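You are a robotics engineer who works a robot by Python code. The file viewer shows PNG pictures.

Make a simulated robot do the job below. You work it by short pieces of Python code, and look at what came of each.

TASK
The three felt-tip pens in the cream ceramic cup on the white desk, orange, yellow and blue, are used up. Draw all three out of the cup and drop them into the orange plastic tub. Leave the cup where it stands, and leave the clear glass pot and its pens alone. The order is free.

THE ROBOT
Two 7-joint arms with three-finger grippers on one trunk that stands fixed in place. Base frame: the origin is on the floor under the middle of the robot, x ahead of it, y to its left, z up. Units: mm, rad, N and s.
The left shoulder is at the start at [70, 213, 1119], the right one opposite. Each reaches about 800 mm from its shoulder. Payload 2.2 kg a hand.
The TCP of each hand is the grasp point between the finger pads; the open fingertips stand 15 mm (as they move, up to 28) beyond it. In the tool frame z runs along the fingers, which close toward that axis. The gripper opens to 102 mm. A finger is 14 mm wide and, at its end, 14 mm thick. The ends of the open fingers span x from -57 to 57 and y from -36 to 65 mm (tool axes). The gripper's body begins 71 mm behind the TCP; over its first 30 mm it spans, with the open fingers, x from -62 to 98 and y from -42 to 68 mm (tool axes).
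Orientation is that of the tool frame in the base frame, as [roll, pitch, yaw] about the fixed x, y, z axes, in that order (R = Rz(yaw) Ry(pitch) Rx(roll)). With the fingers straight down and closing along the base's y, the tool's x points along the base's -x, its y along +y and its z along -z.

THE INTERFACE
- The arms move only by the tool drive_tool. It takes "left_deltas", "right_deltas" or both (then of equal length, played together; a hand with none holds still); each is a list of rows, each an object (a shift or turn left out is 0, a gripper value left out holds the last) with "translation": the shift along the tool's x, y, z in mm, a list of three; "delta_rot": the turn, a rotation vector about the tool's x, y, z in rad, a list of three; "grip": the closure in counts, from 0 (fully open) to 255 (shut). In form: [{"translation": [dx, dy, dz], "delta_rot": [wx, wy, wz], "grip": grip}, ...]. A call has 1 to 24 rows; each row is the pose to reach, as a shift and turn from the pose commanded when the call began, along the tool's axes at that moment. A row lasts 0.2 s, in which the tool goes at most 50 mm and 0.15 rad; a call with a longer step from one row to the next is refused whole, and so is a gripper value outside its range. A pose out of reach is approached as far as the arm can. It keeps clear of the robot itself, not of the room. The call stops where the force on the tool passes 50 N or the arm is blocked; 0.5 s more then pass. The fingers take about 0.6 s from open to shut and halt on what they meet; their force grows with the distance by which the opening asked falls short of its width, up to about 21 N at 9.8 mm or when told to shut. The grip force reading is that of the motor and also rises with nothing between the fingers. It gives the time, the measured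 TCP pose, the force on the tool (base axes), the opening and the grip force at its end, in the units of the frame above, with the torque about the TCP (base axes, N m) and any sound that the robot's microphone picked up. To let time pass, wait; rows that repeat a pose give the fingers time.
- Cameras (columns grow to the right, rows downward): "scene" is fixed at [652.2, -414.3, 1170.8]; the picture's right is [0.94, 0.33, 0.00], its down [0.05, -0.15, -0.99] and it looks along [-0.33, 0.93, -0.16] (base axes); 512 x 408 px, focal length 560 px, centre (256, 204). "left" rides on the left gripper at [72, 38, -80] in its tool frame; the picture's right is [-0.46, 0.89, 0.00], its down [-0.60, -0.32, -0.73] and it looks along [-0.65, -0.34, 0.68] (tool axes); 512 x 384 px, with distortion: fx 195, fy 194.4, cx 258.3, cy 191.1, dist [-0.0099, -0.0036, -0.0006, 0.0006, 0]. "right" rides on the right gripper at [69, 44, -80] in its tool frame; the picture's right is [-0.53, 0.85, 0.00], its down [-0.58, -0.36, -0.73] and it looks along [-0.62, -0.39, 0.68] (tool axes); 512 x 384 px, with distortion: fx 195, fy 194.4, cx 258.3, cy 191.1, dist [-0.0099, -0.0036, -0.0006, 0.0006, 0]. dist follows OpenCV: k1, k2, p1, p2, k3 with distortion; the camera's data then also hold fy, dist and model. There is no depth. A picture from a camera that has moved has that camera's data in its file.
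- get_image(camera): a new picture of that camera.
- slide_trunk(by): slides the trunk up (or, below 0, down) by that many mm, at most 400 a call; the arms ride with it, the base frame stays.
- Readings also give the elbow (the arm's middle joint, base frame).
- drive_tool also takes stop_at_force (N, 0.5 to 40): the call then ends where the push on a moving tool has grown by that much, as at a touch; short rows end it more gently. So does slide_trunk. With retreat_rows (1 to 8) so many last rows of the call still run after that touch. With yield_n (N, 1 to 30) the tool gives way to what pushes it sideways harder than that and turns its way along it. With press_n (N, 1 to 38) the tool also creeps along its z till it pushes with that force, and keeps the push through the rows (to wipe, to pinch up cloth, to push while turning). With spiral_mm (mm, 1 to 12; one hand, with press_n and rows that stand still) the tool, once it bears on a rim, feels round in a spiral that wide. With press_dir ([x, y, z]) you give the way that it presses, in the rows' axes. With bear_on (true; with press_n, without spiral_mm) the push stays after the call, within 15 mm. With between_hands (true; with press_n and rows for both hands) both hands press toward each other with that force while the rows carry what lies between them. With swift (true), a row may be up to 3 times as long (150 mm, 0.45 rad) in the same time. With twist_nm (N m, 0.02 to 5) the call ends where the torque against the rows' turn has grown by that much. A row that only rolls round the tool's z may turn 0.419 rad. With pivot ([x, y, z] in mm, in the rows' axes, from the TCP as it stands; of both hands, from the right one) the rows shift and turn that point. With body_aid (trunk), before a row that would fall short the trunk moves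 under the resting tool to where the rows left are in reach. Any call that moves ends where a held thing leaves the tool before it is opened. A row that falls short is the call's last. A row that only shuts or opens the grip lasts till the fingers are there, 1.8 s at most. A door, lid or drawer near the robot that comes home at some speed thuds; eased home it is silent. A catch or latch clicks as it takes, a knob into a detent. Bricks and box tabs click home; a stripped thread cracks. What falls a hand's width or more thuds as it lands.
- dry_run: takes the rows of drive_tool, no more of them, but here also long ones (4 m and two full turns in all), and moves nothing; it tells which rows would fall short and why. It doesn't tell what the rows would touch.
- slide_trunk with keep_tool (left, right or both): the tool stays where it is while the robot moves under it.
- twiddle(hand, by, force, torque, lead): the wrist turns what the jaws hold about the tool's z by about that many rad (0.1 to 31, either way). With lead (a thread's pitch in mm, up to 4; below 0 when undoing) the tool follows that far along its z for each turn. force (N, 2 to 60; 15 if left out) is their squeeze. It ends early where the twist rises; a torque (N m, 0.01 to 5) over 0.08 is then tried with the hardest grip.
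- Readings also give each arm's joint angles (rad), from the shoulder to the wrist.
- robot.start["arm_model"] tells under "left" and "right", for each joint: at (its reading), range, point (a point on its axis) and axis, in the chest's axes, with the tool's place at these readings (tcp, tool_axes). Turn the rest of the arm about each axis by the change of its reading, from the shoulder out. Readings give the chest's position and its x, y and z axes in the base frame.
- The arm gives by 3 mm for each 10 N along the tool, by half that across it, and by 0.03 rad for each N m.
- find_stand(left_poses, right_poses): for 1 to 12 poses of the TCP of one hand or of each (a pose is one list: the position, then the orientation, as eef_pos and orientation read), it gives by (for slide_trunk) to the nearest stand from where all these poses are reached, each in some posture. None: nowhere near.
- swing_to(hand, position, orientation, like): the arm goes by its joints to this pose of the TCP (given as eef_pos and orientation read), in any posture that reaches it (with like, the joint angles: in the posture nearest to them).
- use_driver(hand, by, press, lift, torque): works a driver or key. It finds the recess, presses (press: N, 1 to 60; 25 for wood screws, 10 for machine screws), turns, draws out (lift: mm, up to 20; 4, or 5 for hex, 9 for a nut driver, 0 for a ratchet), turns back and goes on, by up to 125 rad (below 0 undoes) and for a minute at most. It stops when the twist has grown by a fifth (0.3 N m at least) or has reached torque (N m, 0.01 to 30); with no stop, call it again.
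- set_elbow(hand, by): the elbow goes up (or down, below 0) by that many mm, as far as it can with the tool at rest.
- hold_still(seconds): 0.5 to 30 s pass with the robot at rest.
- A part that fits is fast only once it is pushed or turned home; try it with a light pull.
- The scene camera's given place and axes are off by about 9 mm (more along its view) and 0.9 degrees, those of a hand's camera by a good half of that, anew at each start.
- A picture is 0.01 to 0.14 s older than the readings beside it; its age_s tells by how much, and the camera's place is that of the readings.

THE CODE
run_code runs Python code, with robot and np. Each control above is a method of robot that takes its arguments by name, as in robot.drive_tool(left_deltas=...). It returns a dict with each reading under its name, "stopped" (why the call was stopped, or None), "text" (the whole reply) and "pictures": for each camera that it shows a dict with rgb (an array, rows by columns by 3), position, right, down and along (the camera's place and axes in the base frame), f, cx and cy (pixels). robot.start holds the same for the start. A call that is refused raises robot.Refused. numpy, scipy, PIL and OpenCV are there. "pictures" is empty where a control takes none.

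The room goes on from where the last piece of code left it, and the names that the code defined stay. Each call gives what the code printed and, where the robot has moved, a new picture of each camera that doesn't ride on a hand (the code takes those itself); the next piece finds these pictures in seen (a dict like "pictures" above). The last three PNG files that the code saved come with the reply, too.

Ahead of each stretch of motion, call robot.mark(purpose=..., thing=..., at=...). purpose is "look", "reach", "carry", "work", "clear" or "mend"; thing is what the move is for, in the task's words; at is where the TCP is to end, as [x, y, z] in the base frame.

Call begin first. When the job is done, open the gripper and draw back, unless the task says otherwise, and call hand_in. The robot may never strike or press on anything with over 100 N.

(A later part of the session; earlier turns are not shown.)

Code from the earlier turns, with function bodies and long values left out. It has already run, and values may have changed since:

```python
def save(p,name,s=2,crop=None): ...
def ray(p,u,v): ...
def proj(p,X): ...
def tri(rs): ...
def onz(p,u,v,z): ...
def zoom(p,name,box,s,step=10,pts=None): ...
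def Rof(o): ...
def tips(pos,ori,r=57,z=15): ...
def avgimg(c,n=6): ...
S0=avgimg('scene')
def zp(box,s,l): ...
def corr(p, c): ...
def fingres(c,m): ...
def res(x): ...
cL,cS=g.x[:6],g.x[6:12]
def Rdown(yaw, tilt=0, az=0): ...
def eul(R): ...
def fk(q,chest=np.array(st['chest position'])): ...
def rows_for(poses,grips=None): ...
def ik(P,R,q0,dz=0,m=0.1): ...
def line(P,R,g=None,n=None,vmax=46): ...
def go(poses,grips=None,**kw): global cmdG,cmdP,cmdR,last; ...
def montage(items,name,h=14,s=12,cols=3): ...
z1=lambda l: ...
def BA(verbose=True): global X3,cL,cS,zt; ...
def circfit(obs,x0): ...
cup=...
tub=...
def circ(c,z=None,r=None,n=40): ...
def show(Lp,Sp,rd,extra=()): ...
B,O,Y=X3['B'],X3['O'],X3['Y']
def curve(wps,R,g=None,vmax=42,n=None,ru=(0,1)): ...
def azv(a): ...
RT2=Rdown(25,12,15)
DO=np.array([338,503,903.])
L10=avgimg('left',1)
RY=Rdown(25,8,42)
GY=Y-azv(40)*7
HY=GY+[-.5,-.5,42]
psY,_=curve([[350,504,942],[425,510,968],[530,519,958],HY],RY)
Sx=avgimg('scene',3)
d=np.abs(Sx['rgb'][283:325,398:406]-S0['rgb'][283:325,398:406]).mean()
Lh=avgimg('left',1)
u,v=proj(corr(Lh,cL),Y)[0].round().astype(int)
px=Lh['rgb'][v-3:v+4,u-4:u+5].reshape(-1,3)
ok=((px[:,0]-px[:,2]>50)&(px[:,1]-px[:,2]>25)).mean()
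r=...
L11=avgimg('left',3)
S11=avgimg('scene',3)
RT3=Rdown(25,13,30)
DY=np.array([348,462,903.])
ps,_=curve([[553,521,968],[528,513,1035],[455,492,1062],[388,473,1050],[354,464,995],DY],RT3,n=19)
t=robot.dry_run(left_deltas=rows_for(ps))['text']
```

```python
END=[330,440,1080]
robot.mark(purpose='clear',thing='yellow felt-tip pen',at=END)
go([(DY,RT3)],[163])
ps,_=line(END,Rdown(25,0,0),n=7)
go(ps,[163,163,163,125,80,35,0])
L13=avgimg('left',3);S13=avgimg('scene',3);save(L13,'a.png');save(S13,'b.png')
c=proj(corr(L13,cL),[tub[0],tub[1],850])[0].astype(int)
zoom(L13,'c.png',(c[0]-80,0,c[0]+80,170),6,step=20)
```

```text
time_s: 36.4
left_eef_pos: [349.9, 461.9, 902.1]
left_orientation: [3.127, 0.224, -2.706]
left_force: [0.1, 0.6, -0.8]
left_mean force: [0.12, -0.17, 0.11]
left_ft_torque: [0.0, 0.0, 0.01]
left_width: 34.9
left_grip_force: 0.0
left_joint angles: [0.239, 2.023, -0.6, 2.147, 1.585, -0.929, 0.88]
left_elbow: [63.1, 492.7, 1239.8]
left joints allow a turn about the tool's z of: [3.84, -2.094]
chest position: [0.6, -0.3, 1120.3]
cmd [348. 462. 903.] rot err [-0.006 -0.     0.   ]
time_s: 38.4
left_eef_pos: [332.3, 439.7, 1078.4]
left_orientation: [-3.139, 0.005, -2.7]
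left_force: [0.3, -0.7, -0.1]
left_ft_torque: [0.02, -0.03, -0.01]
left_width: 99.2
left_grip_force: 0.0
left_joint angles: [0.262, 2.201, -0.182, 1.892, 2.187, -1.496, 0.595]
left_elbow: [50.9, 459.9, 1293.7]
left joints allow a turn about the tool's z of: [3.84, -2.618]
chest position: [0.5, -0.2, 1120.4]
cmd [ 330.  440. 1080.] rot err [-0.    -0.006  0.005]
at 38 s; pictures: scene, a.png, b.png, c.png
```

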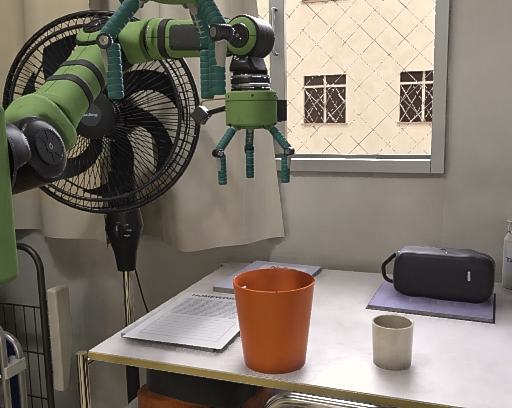

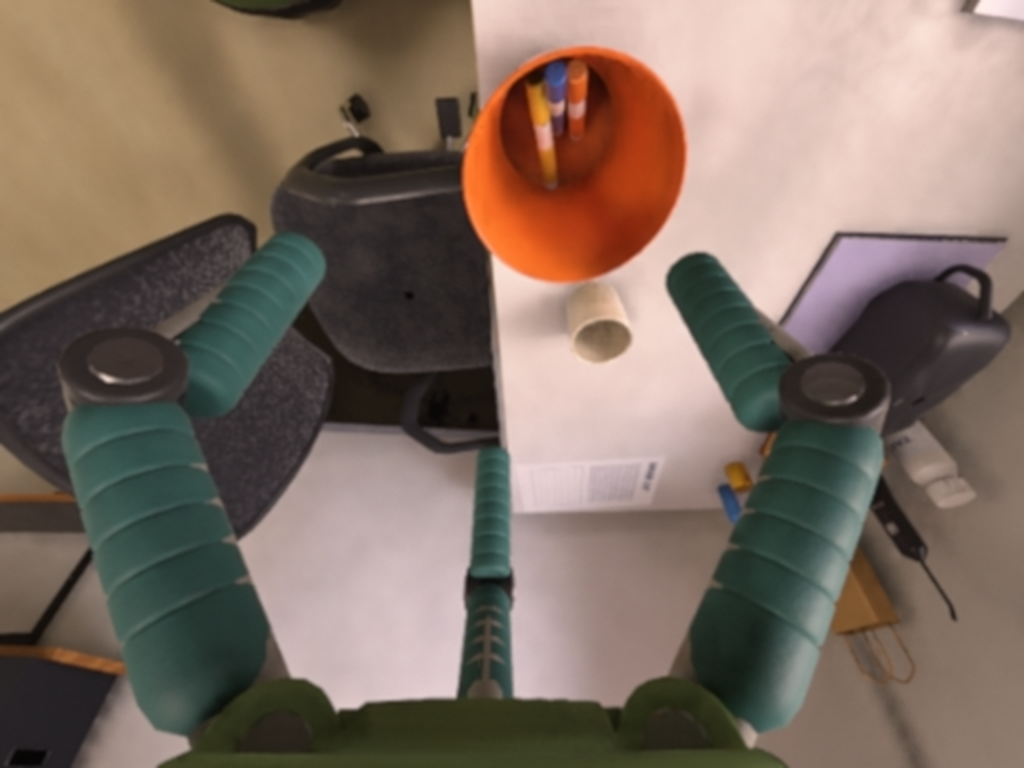

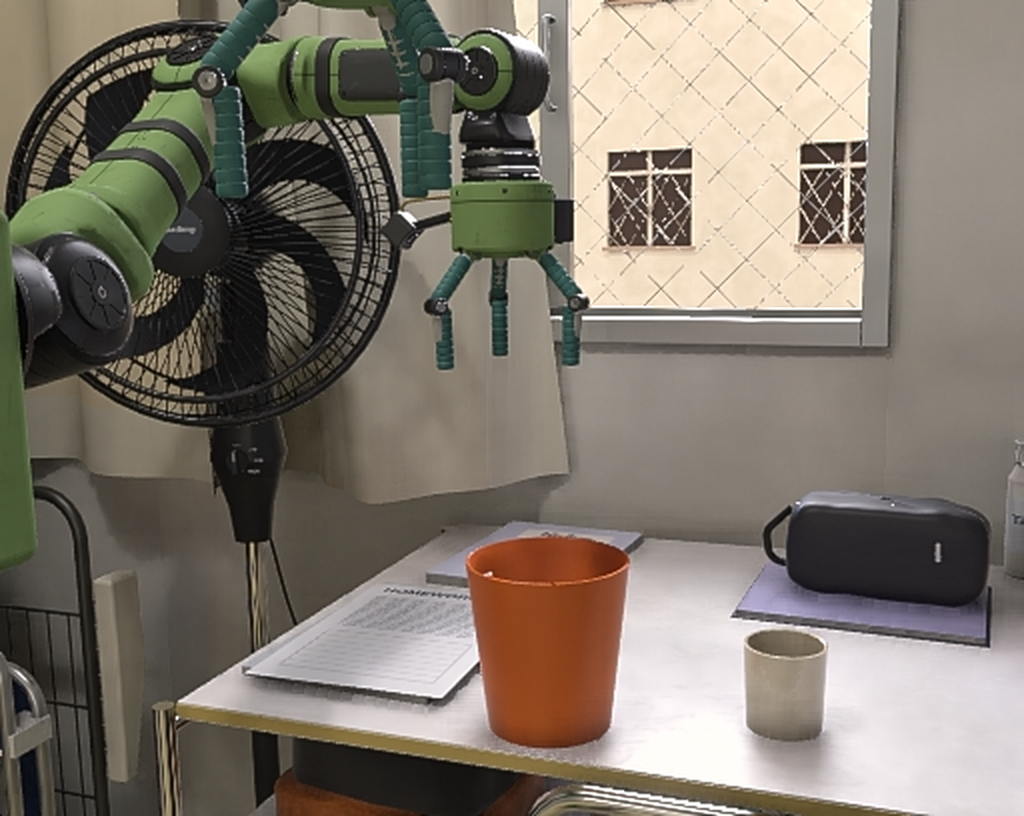

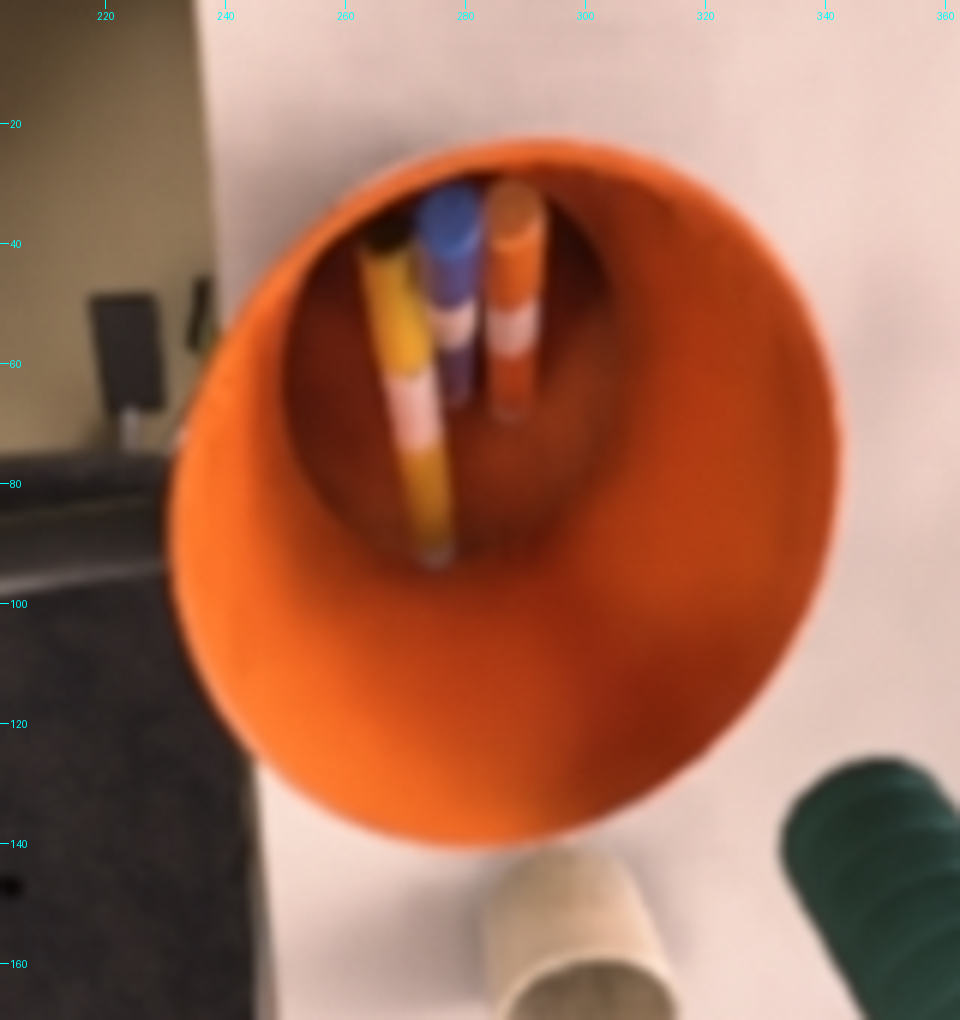

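Request:
hand_in()

```text
Handed in.
```

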